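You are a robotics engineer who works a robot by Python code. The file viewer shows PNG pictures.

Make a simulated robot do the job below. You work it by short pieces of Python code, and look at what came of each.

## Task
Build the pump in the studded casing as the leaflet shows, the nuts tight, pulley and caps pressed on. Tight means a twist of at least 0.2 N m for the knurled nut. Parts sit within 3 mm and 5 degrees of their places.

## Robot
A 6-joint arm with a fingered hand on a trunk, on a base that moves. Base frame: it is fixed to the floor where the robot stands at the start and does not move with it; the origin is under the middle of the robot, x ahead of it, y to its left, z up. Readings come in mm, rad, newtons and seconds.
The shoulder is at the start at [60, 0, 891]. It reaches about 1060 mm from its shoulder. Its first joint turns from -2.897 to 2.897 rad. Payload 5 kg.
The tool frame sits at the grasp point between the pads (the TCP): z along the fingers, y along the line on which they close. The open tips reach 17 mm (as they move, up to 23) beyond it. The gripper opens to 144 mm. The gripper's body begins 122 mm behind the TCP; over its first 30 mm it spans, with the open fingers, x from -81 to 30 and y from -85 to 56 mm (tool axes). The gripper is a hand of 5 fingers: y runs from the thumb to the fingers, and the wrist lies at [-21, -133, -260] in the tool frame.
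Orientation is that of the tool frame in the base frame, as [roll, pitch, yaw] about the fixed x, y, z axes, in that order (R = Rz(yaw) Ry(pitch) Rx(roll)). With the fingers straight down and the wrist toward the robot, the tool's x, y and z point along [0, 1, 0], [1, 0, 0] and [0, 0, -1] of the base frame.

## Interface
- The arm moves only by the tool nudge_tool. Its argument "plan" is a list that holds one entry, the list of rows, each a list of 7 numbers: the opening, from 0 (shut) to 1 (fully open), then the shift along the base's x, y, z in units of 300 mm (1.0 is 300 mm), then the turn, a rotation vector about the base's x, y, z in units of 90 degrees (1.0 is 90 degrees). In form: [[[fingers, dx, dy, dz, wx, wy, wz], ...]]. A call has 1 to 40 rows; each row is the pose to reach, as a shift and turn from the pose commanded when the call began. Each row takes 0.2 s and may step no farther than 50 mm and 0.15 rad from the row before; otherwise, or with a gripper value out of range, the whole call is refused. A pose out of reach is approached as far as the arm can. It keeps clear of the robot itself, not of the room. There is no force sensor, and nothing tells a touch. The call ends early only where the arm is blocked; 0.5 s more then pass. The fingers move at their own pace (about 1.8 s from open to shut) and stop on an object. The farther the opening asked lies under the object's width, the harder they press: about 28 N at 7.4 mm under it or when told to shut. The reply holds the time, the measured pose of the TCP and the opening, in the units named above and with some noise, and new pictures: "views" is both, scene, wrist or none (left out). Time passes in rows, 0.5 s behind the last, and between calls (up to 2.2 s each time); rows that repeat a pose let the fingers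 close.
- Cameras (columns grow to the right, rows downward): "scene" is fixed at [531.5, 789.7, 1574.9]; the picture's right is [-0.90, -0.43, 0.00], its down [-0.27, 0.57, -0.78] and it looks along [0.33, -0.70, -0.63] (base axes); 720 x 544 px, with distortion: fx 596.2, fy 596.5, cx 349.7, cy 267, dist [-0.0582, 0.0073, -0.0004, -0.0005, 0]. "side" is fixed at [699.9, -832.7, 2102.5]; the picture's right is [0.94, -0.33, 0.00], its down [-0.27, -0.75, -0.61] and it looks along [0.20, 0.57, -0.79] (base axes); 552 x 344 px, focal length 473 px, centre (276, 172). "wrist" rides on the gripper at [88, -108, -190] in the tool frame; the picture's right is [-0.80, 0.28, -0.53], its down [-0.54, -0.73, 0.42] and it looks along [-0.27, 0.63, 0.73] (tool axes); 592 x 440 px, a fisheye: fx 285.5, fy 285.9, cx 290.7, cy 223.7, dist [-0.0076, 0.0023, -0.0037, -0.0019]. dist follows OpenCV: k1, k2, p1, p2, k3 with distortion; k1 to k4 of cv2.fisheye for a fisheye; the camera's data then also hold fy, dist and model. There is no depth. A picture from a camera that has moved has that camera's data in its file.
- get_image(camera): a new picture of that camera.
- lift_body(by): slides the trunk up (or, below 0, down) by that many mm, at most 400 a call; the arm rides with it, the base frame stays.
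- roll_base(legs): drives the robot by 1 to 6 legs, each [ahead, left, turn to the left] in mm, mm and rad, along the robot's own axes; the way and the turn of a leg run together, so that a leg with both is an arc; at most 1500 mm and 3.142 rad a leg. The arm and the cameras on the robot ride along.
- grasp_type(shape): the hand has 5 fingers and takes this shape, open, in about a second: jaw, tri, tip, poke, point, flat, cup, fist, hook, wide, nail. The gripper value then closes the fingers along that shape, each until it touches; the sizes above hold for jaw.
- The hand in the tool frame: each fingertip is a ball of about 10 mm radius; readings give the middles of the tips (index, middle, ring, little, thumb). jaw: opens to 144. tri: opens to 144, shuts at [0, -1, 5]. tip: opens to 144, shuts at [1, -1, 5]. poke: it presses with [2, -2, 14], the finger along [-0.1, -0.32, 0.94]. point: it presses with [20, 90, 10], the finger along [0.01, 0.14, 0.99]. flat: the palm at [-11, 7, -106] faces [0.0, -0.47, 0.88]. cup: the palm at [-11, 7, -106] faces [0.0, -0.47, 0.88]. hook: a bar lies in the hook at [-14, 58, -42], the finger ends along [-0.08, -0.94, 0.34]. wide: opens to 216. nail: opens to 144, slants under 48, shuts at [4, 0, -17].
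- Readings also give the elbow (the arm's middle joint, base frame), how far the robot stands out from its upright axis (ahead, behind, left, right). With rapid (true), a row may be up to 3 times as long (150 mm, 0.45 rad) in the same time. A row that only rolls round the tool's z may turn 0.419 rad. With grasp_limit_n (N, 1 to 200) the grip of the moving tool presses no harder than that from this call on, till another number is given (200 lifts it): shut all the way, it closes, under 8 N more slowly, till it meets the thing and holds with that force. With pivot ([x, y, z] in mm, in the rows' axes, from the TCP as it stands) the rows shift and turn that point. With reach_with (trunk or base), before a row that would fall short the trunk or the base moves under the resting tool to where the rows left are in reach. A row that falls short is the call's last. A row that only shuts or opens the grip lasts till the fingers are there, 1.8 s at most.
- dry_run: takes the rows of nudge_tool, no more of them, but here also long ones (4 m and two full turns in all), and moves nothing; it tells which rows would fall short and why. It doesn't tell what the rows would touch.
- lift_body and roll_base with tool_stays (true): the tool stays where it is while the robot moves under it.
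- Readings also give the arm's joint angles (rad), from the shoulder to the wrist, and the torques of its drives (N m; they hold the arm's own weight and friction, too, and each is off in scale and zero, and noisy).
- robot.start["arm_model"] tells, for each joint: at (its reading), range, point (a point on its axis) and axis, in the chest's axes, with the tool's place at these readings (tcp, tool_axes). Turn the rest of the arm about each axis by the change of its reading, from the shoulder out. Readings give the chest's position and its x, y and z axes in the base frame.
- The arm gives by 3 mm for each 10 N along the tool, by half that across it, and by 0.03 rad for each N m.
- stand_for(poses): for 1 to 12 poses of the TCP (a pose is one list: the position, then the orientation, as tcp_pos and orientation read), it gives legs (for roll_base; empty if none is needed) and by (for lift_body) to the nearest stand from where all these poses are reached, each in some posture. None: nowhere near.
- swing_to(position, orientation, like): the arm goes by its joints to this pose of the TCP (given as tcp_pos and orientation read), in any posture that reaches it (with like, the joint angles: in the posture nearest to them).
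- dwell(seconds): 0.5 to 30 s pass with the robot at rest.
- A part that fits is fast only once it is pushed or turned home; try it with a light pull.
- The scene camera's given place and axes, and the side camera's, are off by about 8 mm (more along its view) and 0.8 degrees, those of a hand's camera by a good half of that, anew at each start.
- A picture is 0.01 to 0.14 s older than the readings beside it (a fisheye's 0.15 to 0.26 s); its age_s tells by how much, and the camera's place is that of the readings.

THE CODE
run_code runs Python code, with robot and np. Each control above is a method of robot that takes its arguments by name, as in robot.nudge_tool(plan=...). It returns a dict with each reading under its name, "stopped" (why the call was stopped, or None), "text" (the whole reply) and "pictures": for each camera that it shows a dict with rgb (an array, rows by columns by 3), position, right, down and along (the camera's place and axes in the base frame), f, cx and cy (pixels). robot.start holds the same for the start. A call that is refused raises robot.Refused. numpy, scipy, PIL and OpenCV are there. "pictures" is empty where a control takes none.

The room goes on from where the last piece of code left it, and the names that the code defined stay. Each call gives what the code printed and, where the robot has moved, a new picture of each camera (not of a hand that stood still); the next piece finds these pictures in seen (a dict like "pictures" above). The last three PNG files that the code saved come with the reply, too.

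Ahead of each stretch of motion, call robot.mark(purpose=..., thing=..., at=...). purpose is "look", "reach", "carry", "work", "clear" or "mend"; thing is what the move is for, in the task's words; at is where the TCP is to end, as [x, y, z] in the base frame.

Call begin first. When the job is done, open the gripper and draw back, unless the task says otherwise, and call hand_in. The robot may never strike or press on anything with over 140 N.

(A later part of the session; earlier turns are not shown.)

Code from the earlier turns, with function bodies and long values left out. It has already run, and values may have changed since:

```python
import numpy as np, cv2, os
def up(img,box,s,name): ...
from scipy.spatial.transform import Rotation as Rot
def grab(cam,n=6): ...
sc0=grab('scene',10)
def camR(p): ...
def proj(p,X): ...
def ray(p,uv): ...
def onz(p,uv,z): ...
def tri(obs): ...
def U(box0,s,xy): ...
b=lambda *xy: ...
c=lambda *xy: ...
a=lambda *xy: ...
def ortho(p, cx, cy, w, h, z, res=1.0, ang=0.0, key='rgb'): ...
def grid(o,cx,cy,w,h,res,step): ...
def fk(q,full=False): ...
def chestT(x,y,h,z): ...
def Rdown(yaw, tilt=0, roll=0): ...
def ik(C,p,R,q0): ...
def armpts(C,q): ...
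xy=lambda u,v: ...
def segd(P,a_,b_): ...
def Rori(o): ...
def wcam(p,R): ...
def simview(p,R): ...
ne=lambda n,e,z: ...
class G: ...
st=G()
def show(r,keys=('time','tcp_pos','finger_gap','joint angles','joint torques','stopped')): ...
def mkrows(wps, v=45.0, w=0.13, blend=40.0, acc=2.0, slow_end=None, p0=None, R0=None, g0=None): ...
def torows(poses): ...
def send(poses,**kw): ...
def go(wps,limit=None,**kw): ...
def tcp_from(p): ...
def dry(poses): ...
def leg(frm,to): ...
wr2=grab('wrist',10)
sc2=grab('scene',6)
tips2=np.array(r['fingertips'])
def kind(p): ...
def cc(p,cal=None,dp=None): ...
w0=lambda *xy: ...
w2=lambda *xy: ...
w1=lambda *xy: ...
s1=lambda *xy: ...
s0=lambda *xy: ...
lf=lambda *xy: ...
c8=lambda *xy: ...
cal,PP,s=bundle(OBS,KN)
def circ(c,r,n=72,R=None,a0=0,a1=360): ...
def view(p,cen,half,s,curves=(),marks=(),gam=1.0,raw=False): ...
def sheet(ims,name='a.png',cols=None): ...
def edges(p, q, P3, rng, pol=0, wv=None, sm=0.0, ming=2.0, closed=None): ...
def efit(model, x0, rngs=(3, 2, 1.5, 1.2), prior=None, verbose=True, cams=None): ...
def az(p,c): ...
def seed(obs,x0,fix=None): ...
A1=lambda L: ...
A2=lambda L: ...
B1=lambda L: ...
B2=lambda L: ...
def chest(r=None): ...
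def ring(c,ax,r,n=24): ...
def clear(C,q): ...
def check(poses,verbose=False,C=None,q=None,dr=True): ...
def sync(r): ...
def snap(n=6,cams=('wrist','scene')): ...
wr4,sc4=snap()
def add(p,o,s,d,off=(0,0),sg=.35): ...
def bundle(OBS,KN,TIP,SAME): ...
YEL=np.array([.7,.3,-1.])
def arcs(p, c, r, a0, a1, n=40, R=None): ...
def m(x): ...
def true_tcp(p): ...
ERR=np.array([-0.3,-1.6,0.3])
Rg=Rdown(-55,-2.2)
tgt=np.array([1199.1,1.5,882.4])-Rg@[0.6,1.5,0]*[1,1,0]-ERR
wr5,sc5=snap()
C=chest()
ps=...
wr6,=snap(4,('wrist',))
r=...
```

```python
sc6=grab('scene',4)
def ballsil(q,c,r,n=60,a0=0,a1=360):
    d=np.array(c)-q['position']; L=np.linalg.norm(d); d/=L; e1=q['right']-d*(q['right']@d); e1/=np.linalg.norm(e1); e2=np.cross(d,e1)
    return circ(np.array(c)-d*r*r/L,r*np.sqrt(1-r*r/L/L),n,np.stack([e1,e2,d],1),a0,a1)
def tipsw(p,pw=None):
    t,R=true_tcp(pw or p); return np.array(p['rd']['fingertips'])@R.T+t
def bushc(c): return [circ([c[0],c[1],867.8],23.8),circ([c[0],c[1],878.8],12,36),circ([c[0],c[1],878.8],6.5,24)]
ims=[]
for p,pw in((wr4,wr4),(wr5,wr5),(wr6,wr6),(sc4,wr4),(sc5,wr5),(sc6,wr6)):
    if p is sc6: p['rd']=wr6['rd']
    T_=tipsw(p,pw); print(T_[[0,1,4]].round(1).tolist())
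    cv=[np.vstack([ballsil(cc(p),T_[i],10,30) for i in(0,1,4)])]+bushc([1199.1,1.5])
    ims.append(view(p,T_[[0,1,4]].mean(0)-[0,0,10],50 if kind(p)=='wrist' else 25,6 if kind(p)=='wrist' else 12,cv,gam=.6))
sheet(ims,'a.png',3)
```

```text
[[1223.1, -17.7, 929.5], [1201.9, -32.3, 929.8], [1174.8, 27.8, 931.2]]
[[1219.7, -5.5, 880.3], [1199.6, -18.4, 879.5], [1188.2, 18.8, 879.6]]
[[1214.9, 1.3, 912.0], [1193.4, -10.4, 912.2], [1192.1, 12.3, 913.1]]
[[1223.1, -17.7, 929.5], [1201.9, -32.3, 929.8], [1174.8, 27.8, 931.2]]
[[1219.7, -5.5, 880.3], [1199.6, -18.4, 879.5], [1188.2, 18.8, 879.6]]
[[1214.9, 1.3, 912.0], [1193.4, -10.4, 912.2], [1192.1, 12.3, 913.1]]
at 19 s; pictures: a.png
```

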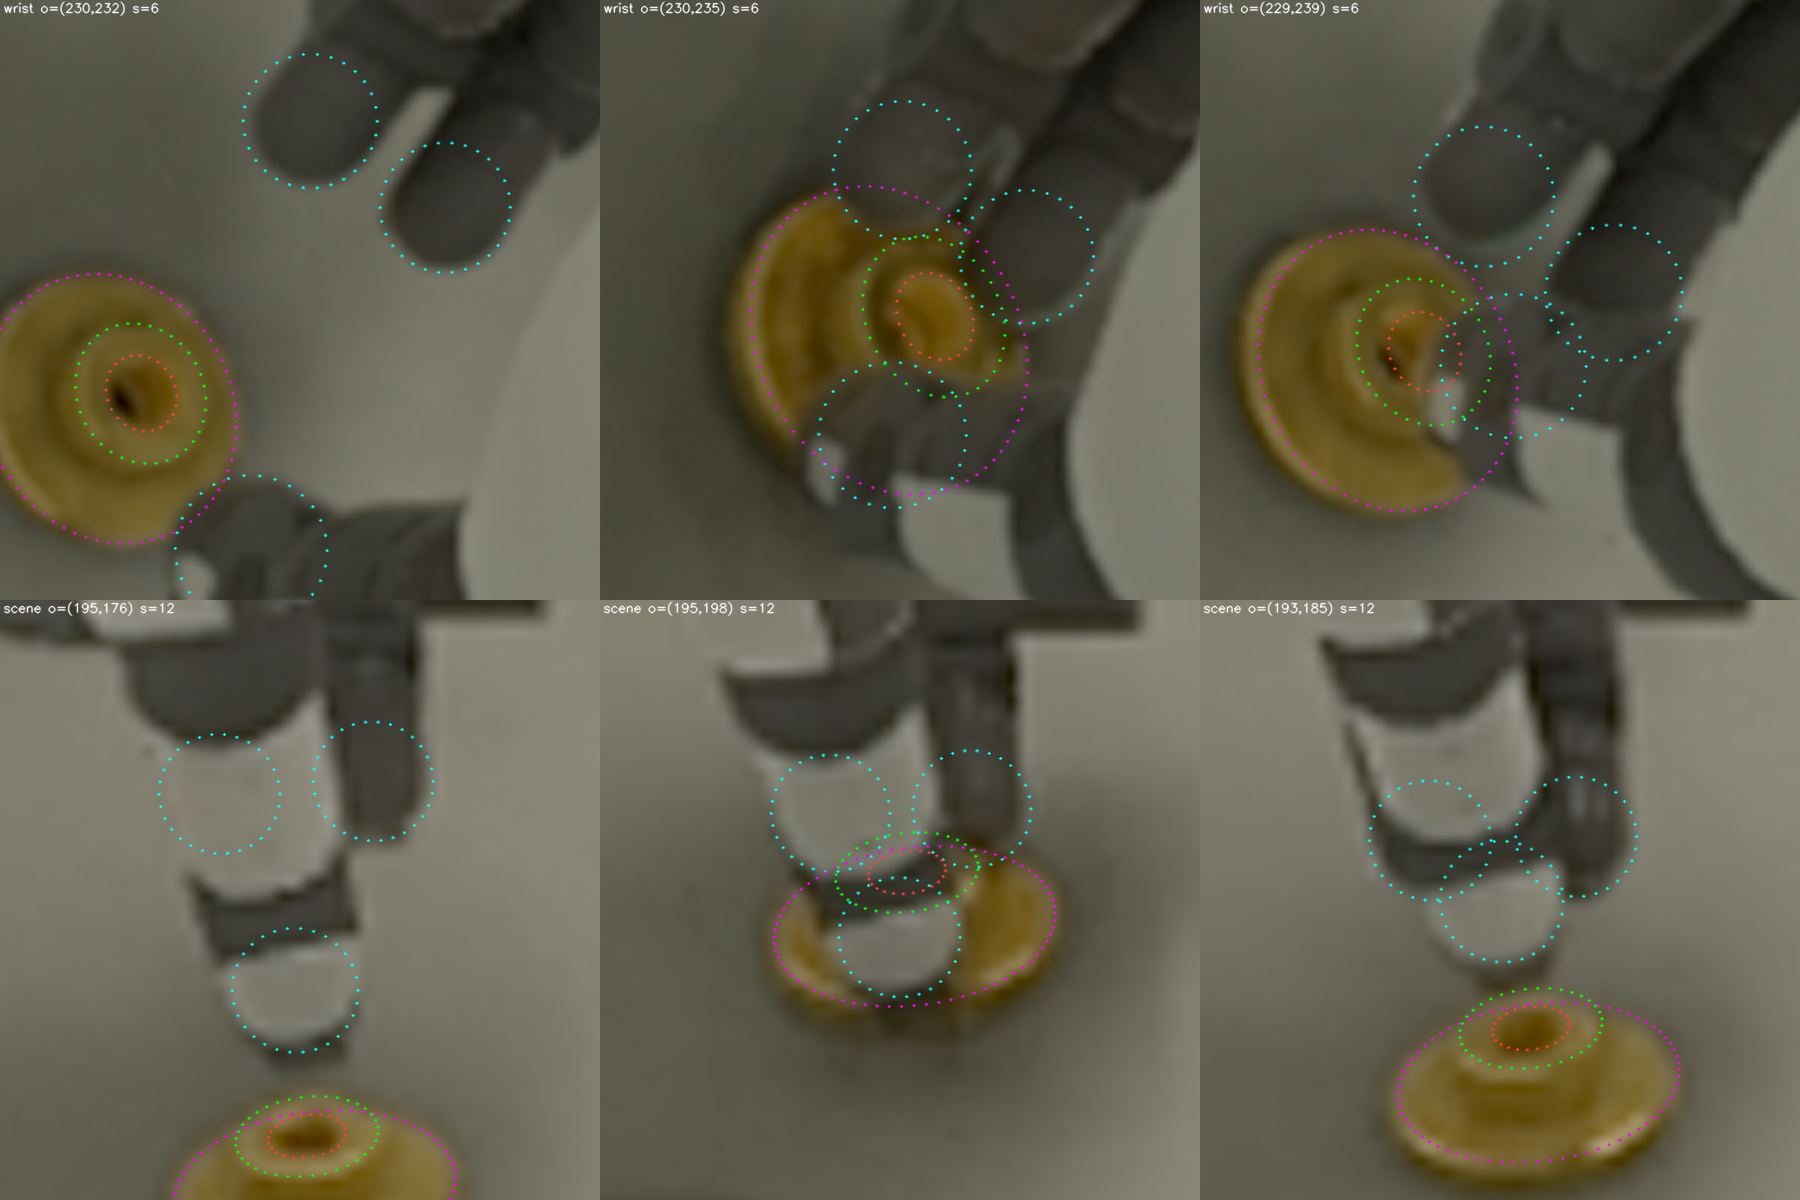

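```python
def vpose(p,circs,rngs=(3,2,1.5),verbose=True):
    # refine a wrist view's pose from known circles: (centre,r,a0,a1,kwargs)
    def m(x):
        q=cc(p,dp=x); return [dict(p=p,q=q,P=arcs(p,c_,r_,a0,a1,n=int(max(12,(a1-a0)/9))),**kw) for c_,r_,a0,a1,kw in circs]
    x=efit(m,np.zeros(6),rngs,prior=[.5,.5,.5,1.5,1.5,1.5],verbose=verbose); p['dp']=x; return x
RED=np.array([1.,-.6,-.4]); BLU=np.array([-.7,-.2,.9])
for nm,r0,kw in(('covB',13,dict(wv=BLU)),('covR',13,dict(wv=RED))):
    efit(lambda x:[dict(p=wr4,P=circ([x[0],x[1],PP[nm][2]],x[2],36),**kw)],[*PP[nm][:2],r0])
efit(lambda x:[dict(p=wr4,P=arcs(wr4,[x[0],x[1],PP['red'][2]],x[2],80,280),wv=RED)],[*PP['red'][:2],11])
xd=efit(lambda x:[dict(p=p,P=arcs(p,[x[0],x[1],x[3]],x[2],a0,a1)) for p in(wr4,sc0) for a0,a1 in((-60,130),(230,300))],[*PP['diff'][:2],43,863])
KC=[(PP['covB'],13,0,360,dict(wv=BLU)),(PP['covR'],13,0,360,dict(wv=RED)),(PP['red'],11,80,280,dict(wv=RED)),(xd[[0,1,3]],xd[2],-130,130,{})]
vpose(wr5,KC[:3]); vpose(wr6,KC)
for p in(wr4,wr5,wr6): print('true-cmd',(true_tcp(p)[0]-p['cmd'][0]).round(2))
def m(x):
    c=np.array([x[0],x[1],867.8]); c2=np.array([x[0],x[1],865.9])
    return [dict(p=sc6,P=arcs(sc6,c,23.73,90,140,12),wv=YEL),dict(p=sc6,P=arcs(sc6,c,23.73,220,270,12),wv=YEL),dict(p=sc6,P=arcs(sc6,c2,23.73,-85,85),wv=YEL),
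            dict(p=wr6,P=arcs(wr6,c2,23.73,-85,85),wv=YEL)]
xb=efit(m,[1200,4.5])
sheet([view(wr6,[*xb,870],32,11,bushc(xb),gam=.55),view(sc6,[*xb,875],20,18,bushc(xb),gam=.8)],'a.png')
sheet([view(sc2,(365,65),(45,35),14,[np.vstack([ballsil(cc(sc2),(true_tcp(wr2)[1]@t+true_tcp(wr2)[0]),10,30) for t in tips2[[0,1,4]]])],gam=.6)],'b.png')
```

```text
fit [1179.08  109.44   13.59] +- [0.03 0.03 0.02] n [36] med 0.047
fit [1183.27  182.78   13.58] +- [0.04 0.04 0.03] n [36] med 0.057
fit [1273.08   91.4    10.49] +- [0.08 0.06 0.07] n [40] med 0.061
fit [1368.95 -176.29   44.19  861.48] +- [0.68 1.08 0.22 0.9 ] n [40, 40, 40, 40] med 0.195
fit [ -0.25  -1.44  -1.01  -3.25 -22.08   2.68] +- [ 1.03  0.76  3.67 27.68 25.37  6.72] n [40, 40, 22] med 0.511
fit [-1.19 -0.21 -1.47  0.25 -7.26 -0.89] +- [ 0.87  0.48  1.53  6.12 15.12  2.28] n [40, 40, 22, 28] med 0.424
true-cmd [-0.45 -1.33  0.66]
true-cmd [ 0.33 -0.81  1.11]
true-cmd [-0.8 -0.3 -1.2]
fit [1199.19    4.03] +- [0.08 0.07] n [12, 12, 40, 40] med 0.082
at 19 s; pictures: a.png, b.png
```

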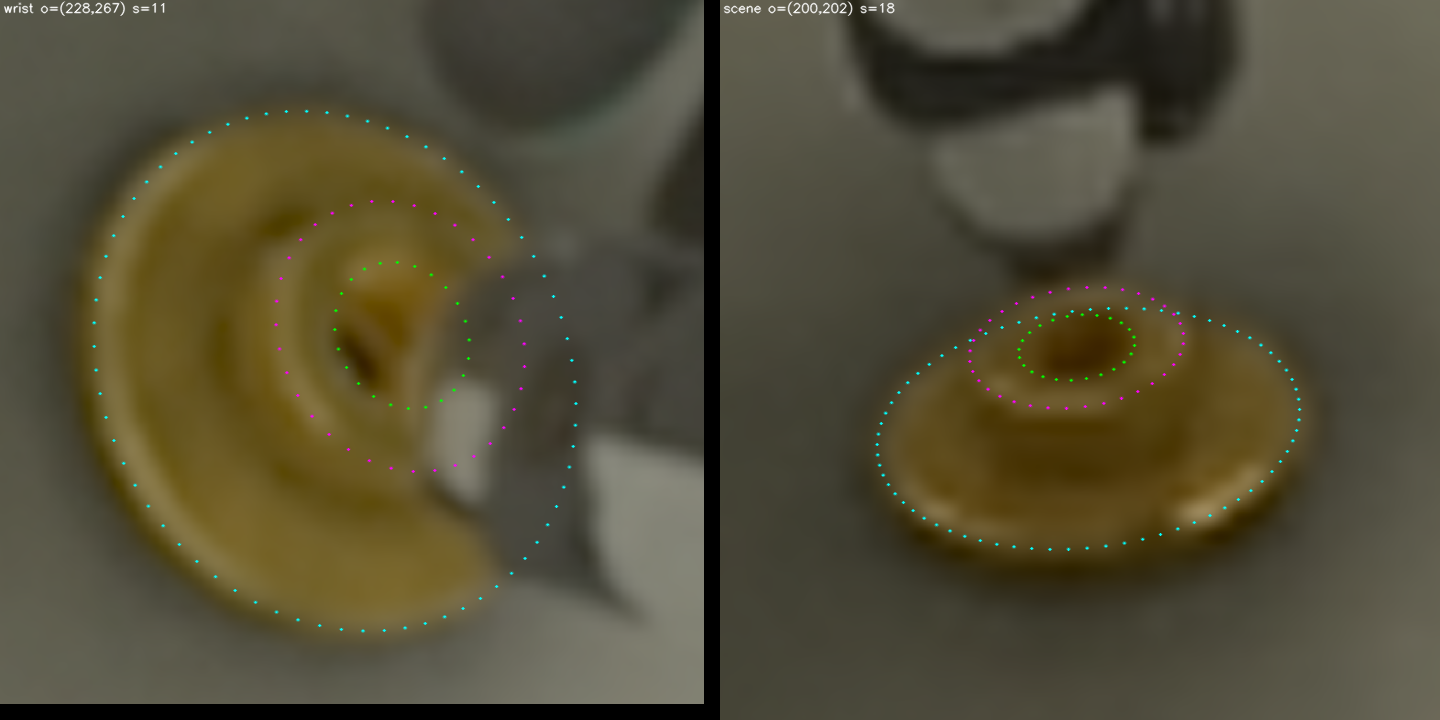

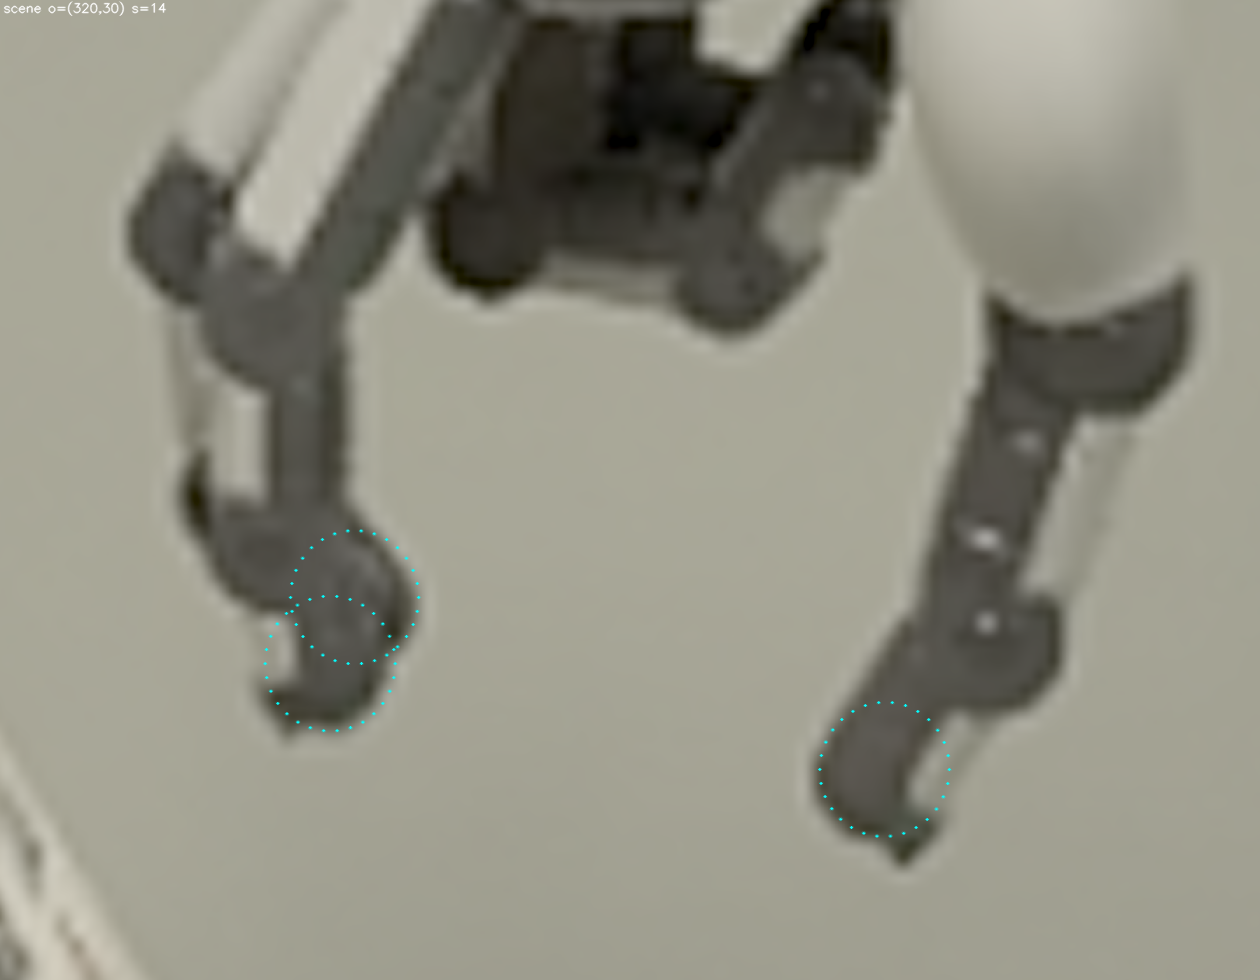

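```python
KC=[(PP['covB']+[-.12,.14,0],13.59,0,360,dict(wv=BLU)),(PP['covR']+[-.13,.18,0],13.58,0,360,dict(wv=RED)),(PP['red']+[.18,-.2,0],10.49,80,280,dict(wv=RED))]
vpose(wr5,KC); vpose(wr6,KC)
for p in(wr4,wr5,wr6): print('true-cmd',(true_tcp(p)[0]-p['cmd'][0]).round(2))
xb=efit(m,[1200,4.5])
robot.mark(purpose='mend',thing='bronze bush',at=[1198,5,880])
tgt=np.array([xb[0],xb[1],879.3])-Rg@[0,2.0,0]*[1,1,0]-[.3,0,0]
ps=[(np.r_[tgt[:2],st.p[2]-2],Rg,28),(np.r_[tgt[:2],st.p[2]-7],Rg,28)]+mkrows([(tgt,Rg,28)],v=8,p0=np.r_[tgt[:2],st.p[2]-7],g0=28,acc=1.5)
r=send(ps); print(r['fingertips'])
wr8,sc8=snap(); vpose(wr8,KC); print('true-cmd',(true_tcp(wr8)[0]-st.p).round(2)); T_=tipsw(wr8); print(T_[[0,1,4]])
sheet([view(wr8,[*xb,875],45,9,bushc(xb),gam=.55),view(sc8,[*xb,880],22,18,bushc(xb),gam=.7)],'a.png')
```

```text
fit [-0.16 -1.36 -0.07  1.26  1.05  1.08] +- [0.09 0.06 0.26 2.01 1.88 0.57] n [40, 40, 22] med 0.094
fit [-1.18  0.07 -0.34  0.18  0.06 -1.06] +- [0.07 0.05 0.14 0.91 0.91 0.37] n [40, 40, 22] med 0.055
true-cmd [-0.45 -1.33  0.66]
true-cmd [ 0.41 -0.73  2.05]
true-cmd [-0.78 -0.02 -0.07]
fit [1198.99    3.87] +- [0.07 0.07] n [12, 12, 40, 40] med 0.078
{'time': 21.4, 'tcp_pos': [1198.5, 5.4, 883.0], 'finger_gap': 27.4, 'joint angles': [-0.555, 1.162, 0.0, 0.867, -1.168, 1.606, 1.545], 'joint torques': [-1.48, -23.09, -1.22, -16.08, -1.18, -0.18, -0.05], 'stopped': None} yaw -55.11 z [ 0.024 -0.033 -0.999] chest z 1179.0
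  rows 8 err [ 1.  -0.1  3.7] [-0.001 -0.002 -0.002]
[[12.1, 23.5, 6.0], [-12.1, 23.0, 5.8], [-35.8, -9.9, -79.5], [-50.9, -11.8, -88.3], [0.1, -25.1, 4.7]]
  cam-tcp err [1.15 0.98 4.29] [-0.003 -0.001  0.002]
fit [-0.68 -2.08 -0.39  0.42  0.12 -0.88] +- [0.08 0.05 0.21 1.49 1.38 0.54] n [40, 40, 22] med 0.086
true-cmd [ 0.47 -1.11  3.9 ]
[[1221.543   -8.066  878.17 ]
 [1201.446  -21.556  878.37 ]
 [1183.788   24.823  877.469]]
at 21 s; pictures: scene, wrist, side, a.png
```

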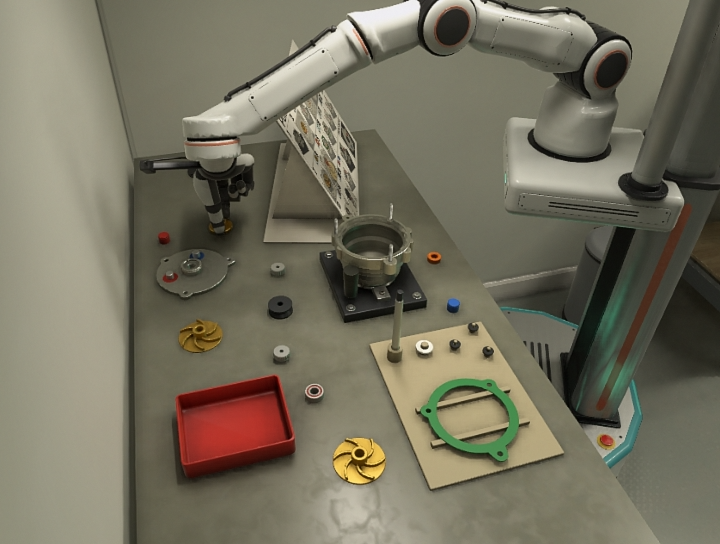

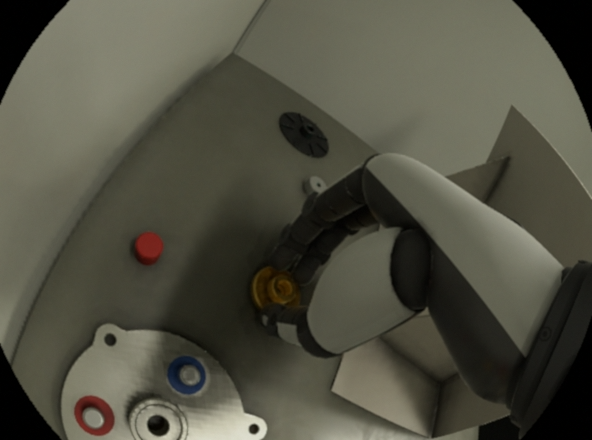

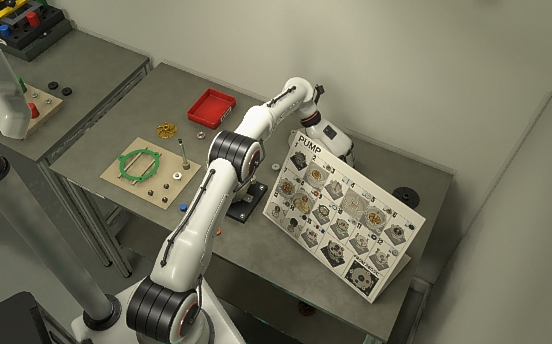

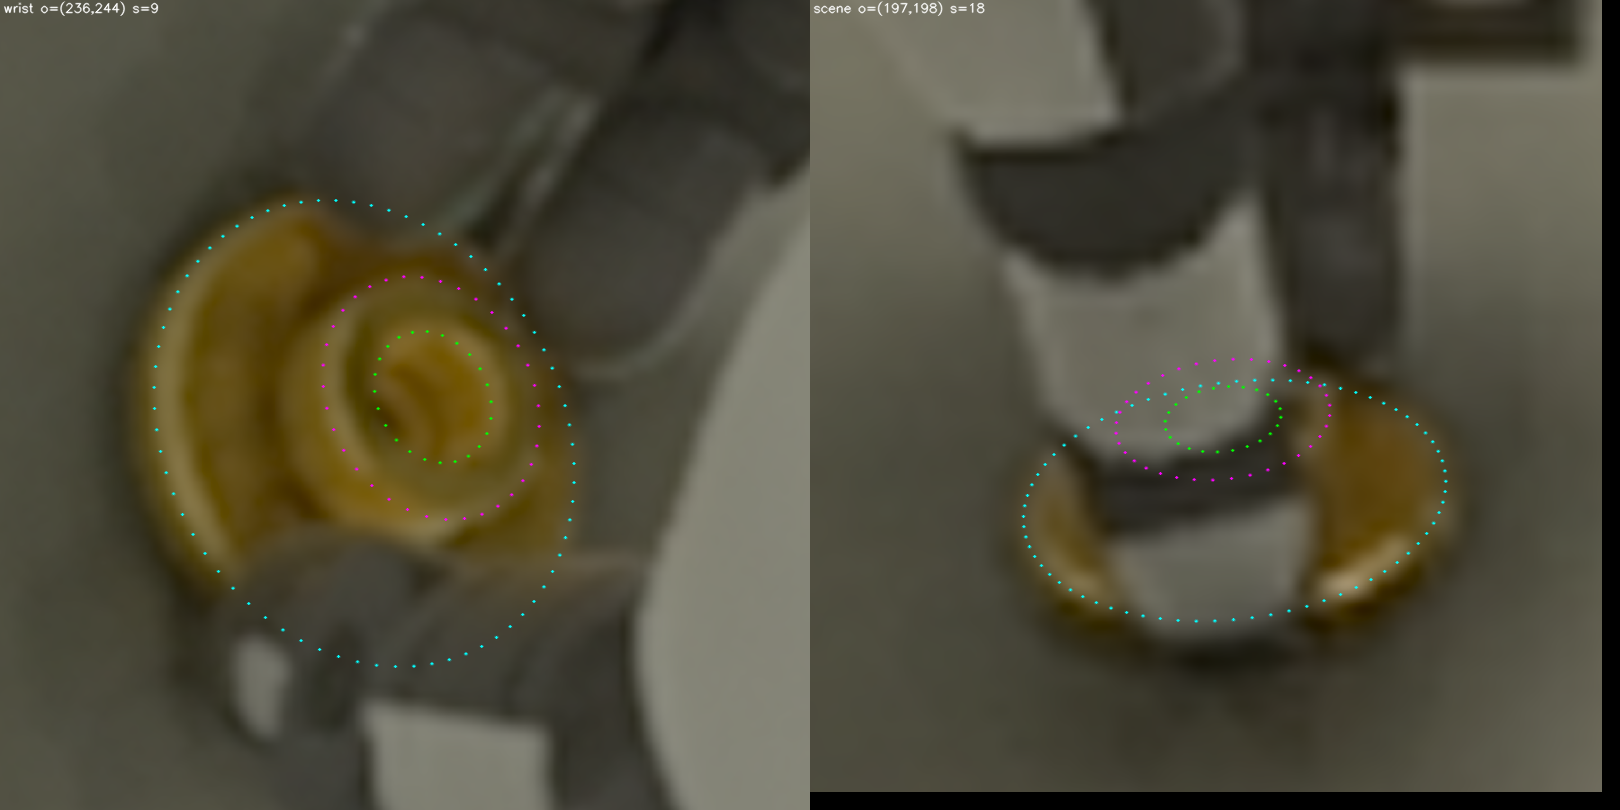

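```python
r=send([(st.p,st.R,0.),(st.p,st.R,0.)],grasp_limit_n=20); print(r['fingertips'])
wr9,=snap(4,('wrist',)); vpose(wr9,KC); print('true-cmd',(true_tcp(wr9)[0]-st.p).round(2)); print(tipsw(wr9)[[0,1,4]])
sheet([view(wr9,[*xb,875],45,9,bushc(xb),gam=.55)],'a.png')
```

```text
{'time': 22.3, 'tcp_pos': [1199.8, 5.2, 885.7], 'finger_gap': 13.5, 'joint angles': [-0.553, 1.161, 0.0, 0.866, -1.169, 1.606, 1.543], 'joint torques': [-1.64, -21.2, -1.51, -14.18, -0.53, -0.14, -0.07], 'stopped': None} yaw -55.05 z [ 0.024 -0.035 -0.999] chest z 1179.0
  rows 2 err [ 2.3 -0.3  6.4] [-0.004 -0.002 -0.001]
[[12.1, 18.5, 6.6], [-11.1, 17.7, 5.5], [-35.8, -9.9, -79.5], [-51.9, -12.6, -87.7], [0.1, -18.9, 5.2]]
  cam-tcp err [0.76 1.7  6.25] [-0.001 -0.002  0.003]
fit [ 0.14 -2.5  -1.07  0.02 -0.05 -0.1 ] +- [0.06 0.04 0.16 1.12 1.07 0.4 ] n [40, 40, 22] med 0.067
true-cmd [ 0.9  -0.8   5.19]
[[1219.133   -3.657  878.651]
 [1199.674  -16.32   879.693]
 [1187.779   20.043  878.526]]
at 22 s; pictures: scene, wrist, side, a.png
```

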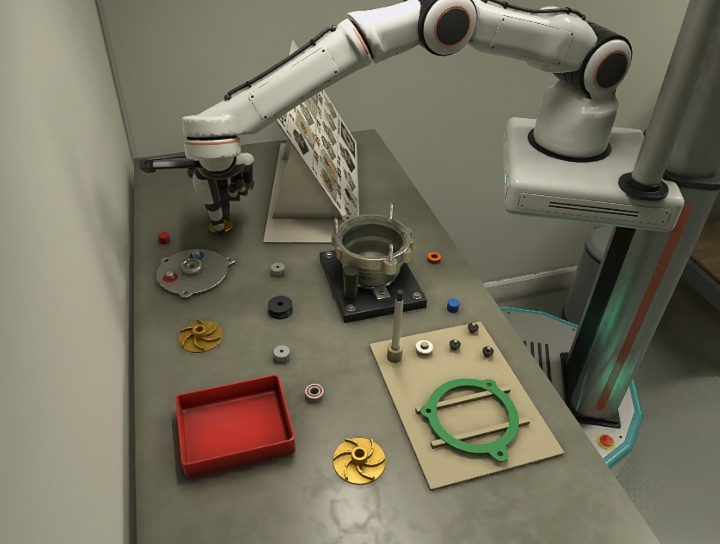

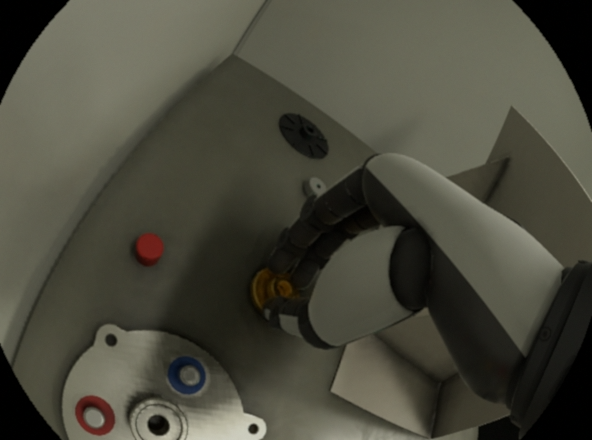

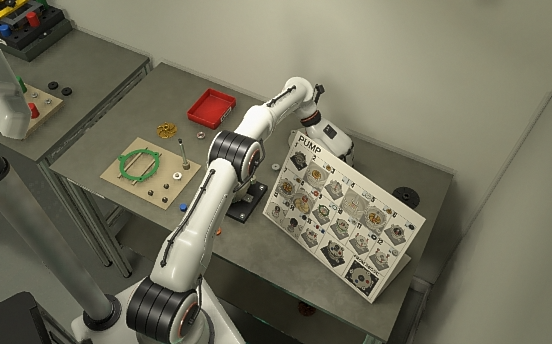

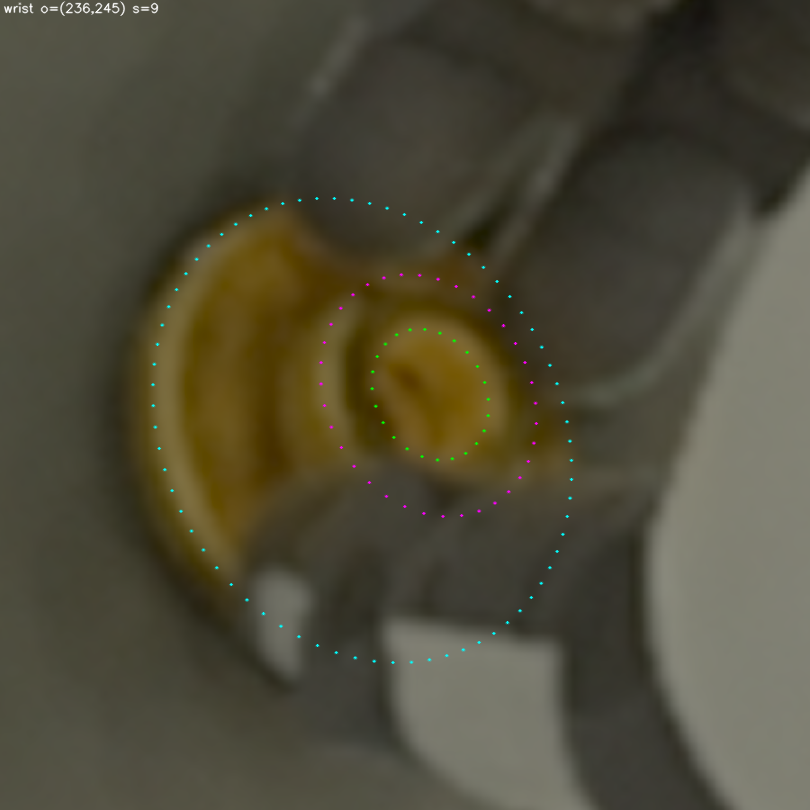

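```python
robot.mark(purpose='carry',thing='bronze bush',at=[850,23,935])
r=go([(st.p+[0,0,14],None,None)],v=4,acc=1); print(r['fingertips'])
wr10,sc10=snap(4); vpose(wr10,KC); print('true-cmd',(true_tcp(wr10)[0]-st.p).round(2)); print(tipsw(wr10)[[0,1,4]])
sheet([view(wr10,[*xb,880],45,9,bushc(xb),gam=.55),view(sc10,[*xb,880],22,18,bushc(xb),gam=.7)],'a.png')
```

```text
{'time': 23.8, 'tcp_pos': [1197.8, 4.8, 894.1], 'finger_gap': 13.3, 'joint angles': [-0.553, 1.136, 0.0, 0.885, -1.166, 1.609, 1.536], 'joint torques': [-0.63, -25.56, -0.94, -18.88, -2.06, -0.1, -0.07], 'stopped': None} yaw -55.11 z [ 0.022 -0.032 -0.999] chest z 1178.9
  rows 5 err [ 0.3 -0.7  0.8] [-0.    -0.    -0.002]
[[12.6, 12.8, 3.0], [-13.2, 13.9, 4.9], [-35.3, -7.9, -87.0], [-52.0, -10.4, -94.7], [1.3, -6.8, 2.2]]
  cam-tcp err [ 0.14 -0.8   0.96] [0.001 0.001 0.002]
fit [-0.83 -0.07 -0.36  0.75  0.23 -1.27] +- [0.11 0.07 0.25 1.82 1.59 0.67] n [40, 40, 22] med 0.097
true-cmd [-0.69 -0.87  0.6 ]
[[1214.578    1.316  891.373]
 [1194.13   -14.46   889.506]
 [1194.06    10.882  891.457]]
at 24 s; pictures: scene, wrist, side, a.png
```

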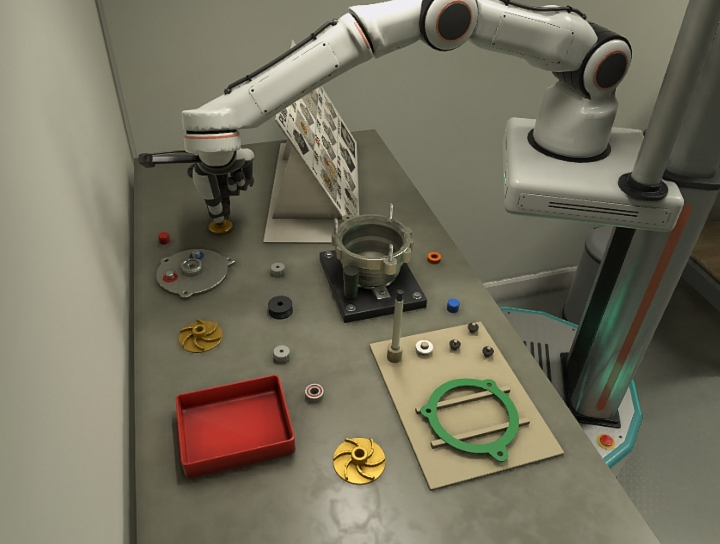

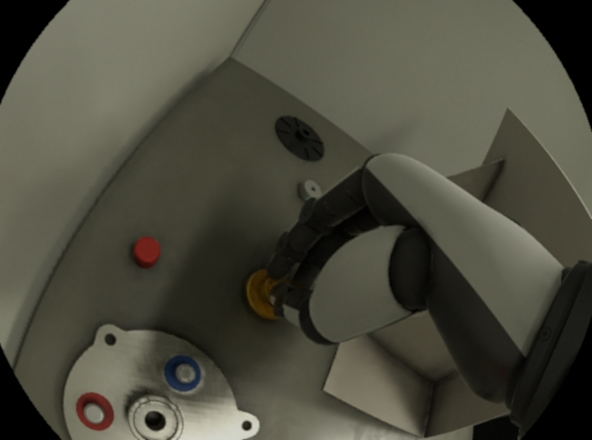

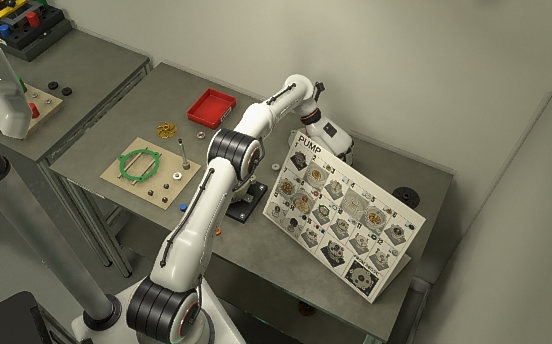

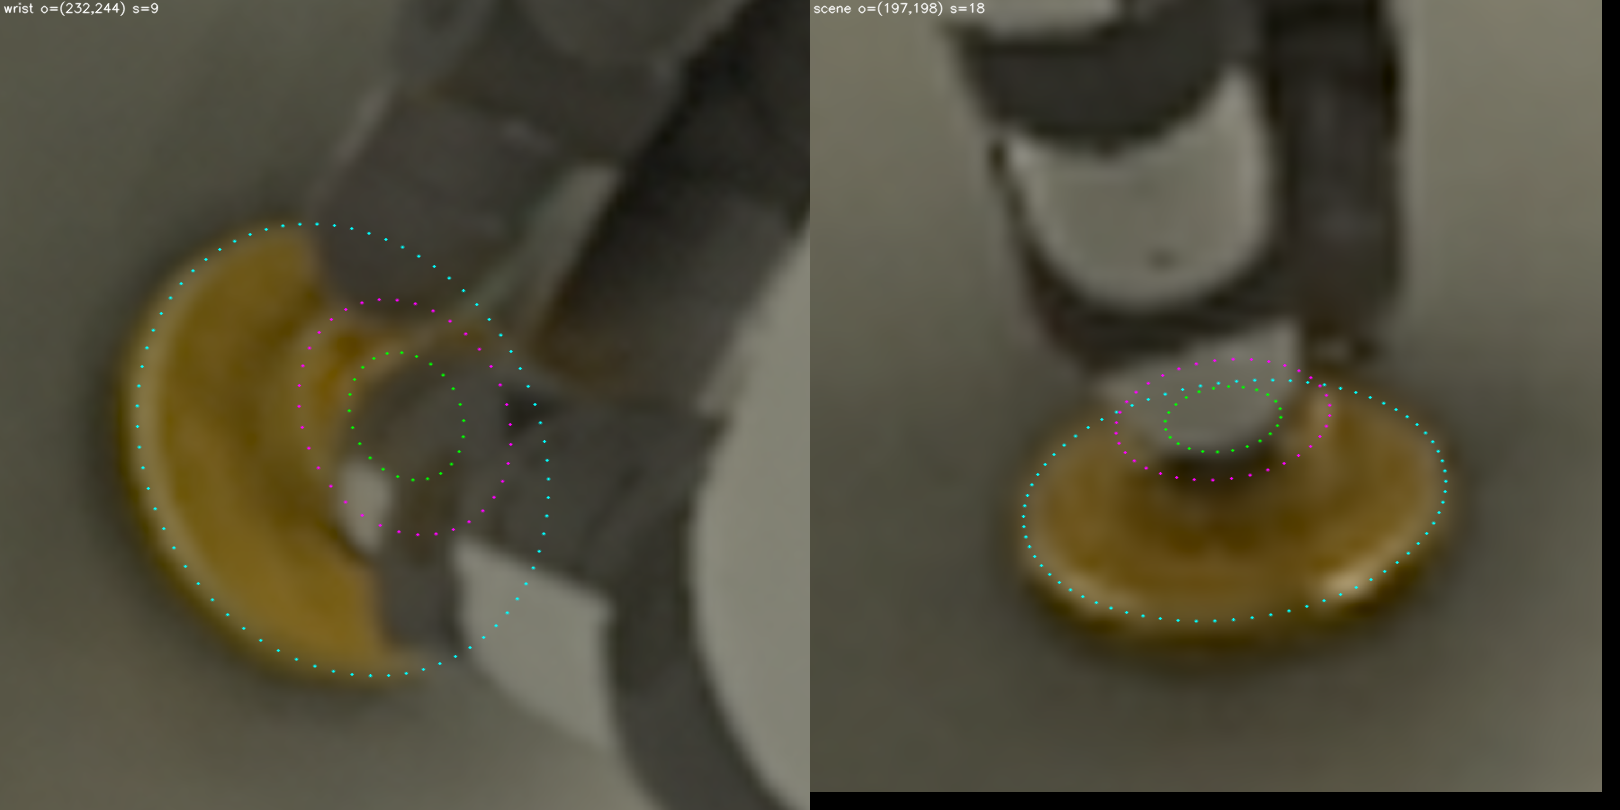

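```python
robot.mark(purpose='mend',thing='bronze bush',at=[1198,5,870])
r=go([(st.p+[0,0,32],Rdown(-55),24)],v=16,limit=200)
r=robot.grasp_type(shape='nail'); show(r); print(r['fingertips']); st.gap=144.
r=send([(st.p,st.R,34.)]); print(r['fingertips'])
wr11,sc11,sd11=snap(6,('wrist','scene','side')); vpose(wr11,KC); print('true-cmd',(true_tcp(wr11)[0]-st.p).round(2)); T_=tipsw(wr11); print(T_[[0,1,4]])
sheet([view(wr11,T_[[0,4]].mean(0),90,5,[np.vstack([ballsil(cc(wr11),T_[i],10,30) for i in(0,4)])]+bushc(xb),gam=.55),view(sc11,T_[[0,4]].mean(0)+[0,0,10],45,10,[np.vstack([ballsil(cc(sc11),T_[i],10,30) for i in(0,4)])],gam=.6)],'a.png')
```

```text
{'time': 25.4, 'tcp_pos': [1198.3, 5.5, 924.9], 'finger_gap': 22.3, 'joint angles': [-0.541, 1.075, 0.0, 0.904, -1.138, 1.621, 1.491], 'joint torques': [-0.31, -25.02, -1.24, -19.16, -2.07, -0.16, -0.05], 'stopped': None} yaw -54.94 z [ 0.004 -0.    -1.   ] chest z 1178.9
  rows 5 err [ 0.8 -0.  -0.4] [-0.    -0.004  0.001]
{'time': 26.3, 'tcp_pos': [1198.2, 5.7, 924.9], 'finger_gap': 134.7, 'joint angles': [-0.543, 1.077, 0.0, 0.902, -1.138, 1.623, 1.491], 'joint torques': [-0.19, -25.57, -1.19, -19.17, -1.9, -0.26, -0.01], 'stopped': None} yaw -55.11 z [ 0.006 -0.004 -1.   ] chest z 1178.9
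[[0.6, 76.3, 5.0], [-13.1, -6.1, -61.9], [-35.0, -8.6, -78.2], [-51.3, -12.1, -86.6], [-0.1, -80.7, 2.2]]
{'time': 29.3, 'tcp_pos': [1198.2, 5.7, 924.8], 'finger_gap': 35.3, 'joint angles': [-0.541, 1.077, 0.0, 0.902, -1.138, 1.621, 1.491], 'joint torques': [0.14, -26.19, -0.98, -18.64, -1.93, -0.19, -0.06], 'stopped': None} yaw -55.11 z [ 0.003 -0.002 -1.   ] chest z 1178.9
  rows 1 err [ 0.7  0.2 -0.5] [-0.002 -0.003 -0.002]
[[2.8, 27.3, -15.1], [-11.7, -5.3, -67.3], [-35.0, -8.6, -78.2], [-51.5, -10.9, -87.3], [2.9, -29.2, -18.1]]
  cam-tcp err [1.18 0.08 1.04] [-0.001 -0.003  0.002]
fit [-0.87 -0.8  -0.57 -0.58 -0.19  0.74] +- [0.06 0.06 0.13 0.84 0.78 0.31] n [40, 40, 22] med 0.046
true-cmd [ 0.3  -0.72  0.48]
[[1215.8    -15.903  940.963]
 [1185.023    2.492  993.041]
 [1183.356   30.364  943.793]]
at 29 s; pictures: scene, wrist, side, a.png
```

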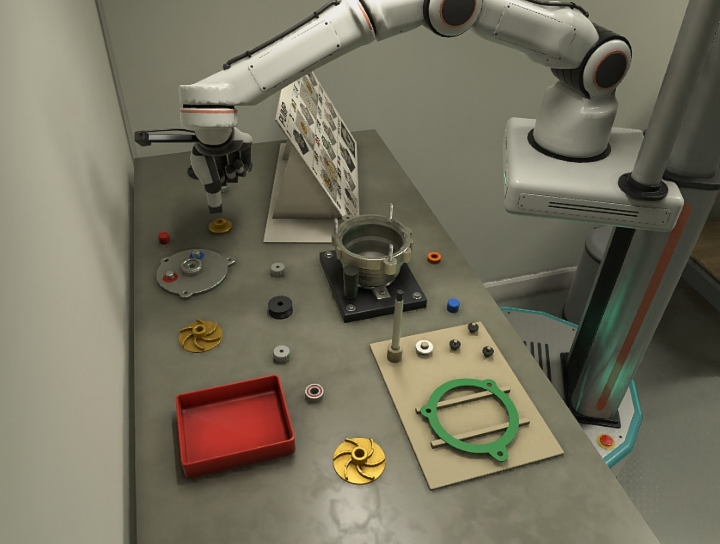

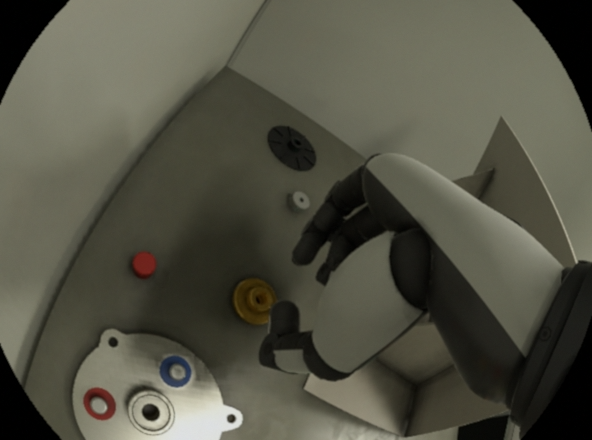

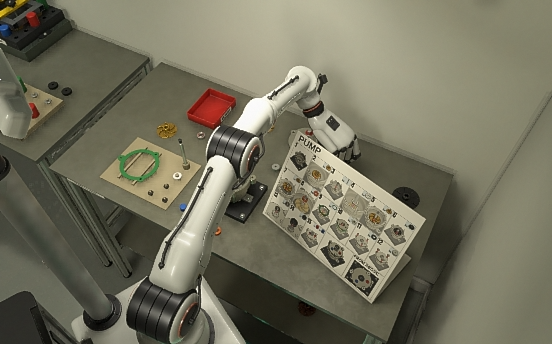

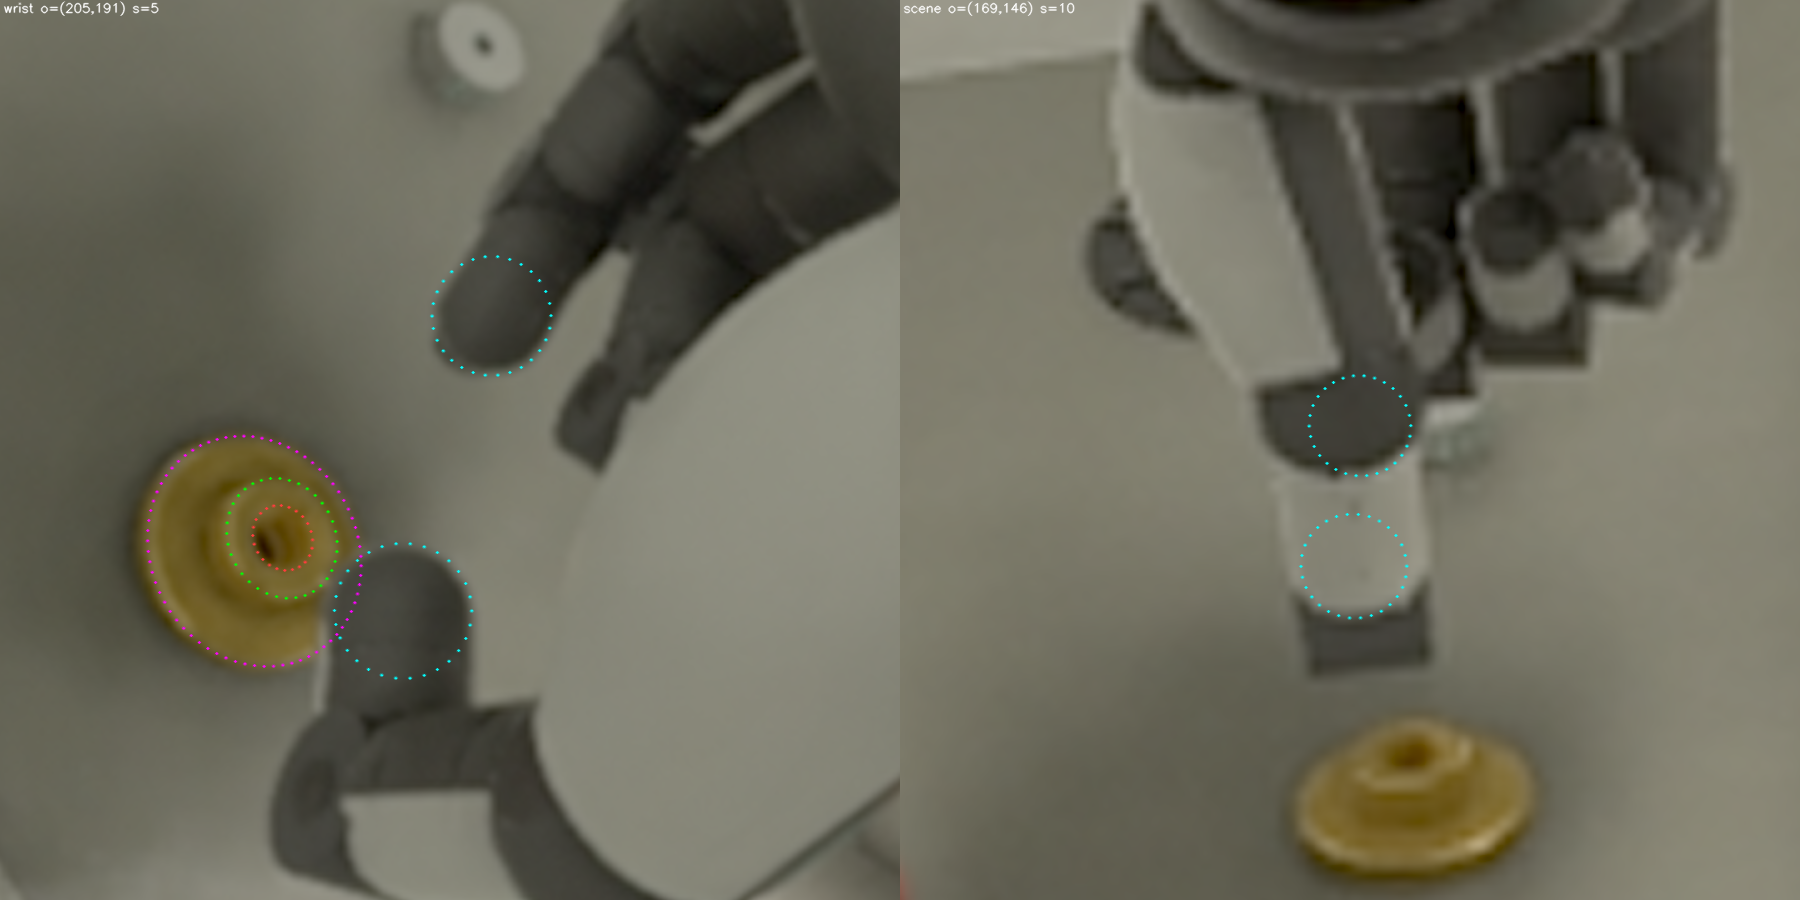

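```python
def bushfit(pw,ps_,x0):
    def m(x):
        c=np.array([x[0],x[1],867.8]); c2=np.array([x[0],x[1],865.9])
        return [dict(p=ps_,P=arcs(ps_,c,23.73,90,140,12),wv=YEL),dict(p=ps_,P=arcs(ps_,c,23.73,220,270,12),wv=YEL),dict(p=ps_,P=arcs(ps_,c2,23.73,-85,85),wv=YEL),
            dict(p=pw,P=arcs(pw,c2,23.73,-85,85),wv=YEL),dict(p=pw,P=arcs(pw,c,23.73,95,150,12),wv=YEL)]
    return efit(m,x0)
xb=bushfit(wr11,sc11,xb)
Rn=Rdown(-55); ERR=np.array([0.2,-0.7,0.3])
tgt=np.array([xb[0],xb[1],862.6])-Rn@[3.2,-0.7,0]-ERR
ps=mkrows([(tgt+[0,0,25],Rn,28),(tgt,Rn,28)],v=16,blend=10,slow_end=(12,5)); check(ps,dr=False)
r=send(ps); print(r['fingertips'])
wr12,sc12=snap(); vpose(wr12,KC); print('true-cmd',(true_tcp(wr12)[0]-st.p).round(2)); T_=tipsw(wr12); print(T_[[0,4]])
sheet([view(wr12,[*xb,878],55,8,[np.vstack([ballsil(cc(wr12),T_[i],10,30) for i in(0,4)])]+bushc(xb),gam=.5),view(sc12,[*xb,880],28,15,bushc(xb),gam=.6)],'a.png')
```

```text
fit [1199.09    4.33] +- [0.08 0.08] n [12, 12, 40, 40, 2] med 0.086
n 9 min clear [27 50 36] max dq 0.02 min|q6| 1.53 q end [-0.54  1.16  0.    0.91 -1.11  1.53  1.58]
{'time': 31.4, 'tcp_pos': [1195.9, 2.9, 862.8], 'finger_gap': 28.3, 'joint angles': [-0.541, 1.161, 0.0, 0.909, -1.115, 1.529, 1.585], 'joint torques': [0.65, -25.56, -1.1, -17.88, -1.73, -0.15, -0.03], 'stopped': None} yaw -55.11 z [ 0.004 -0.004 -1.   ] chest z 1178.9
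  rows 9 err [-0.8  0.3  0.5] [-0.004 -0.004 -0.002]
[[3.1, 24.9, -15.3], [-11.7, -5.3, -67.3], [-35.0, -8.6, -78.2], [-51.9, -11.3, -88.1], [3.1, -25.7, -18.8]]
  cam-tcp err [1.07 0.44 0.46] [-0.003 -0.005  0.002]
fit [-1.56 -1.07 -0.45  0.43  0.23 -0.51] +- [0.09 0.04 0.24 1.69 1.59 0.58] n [40, 40, 22] med 0.1
true-cmd [-0.49 -0.62  0.01]
[[1212.967  -16.553  877.731]
 [1183.848   24.848  881.   ]]
at 31 s; pictures: scene, wrist, side, a.png
```

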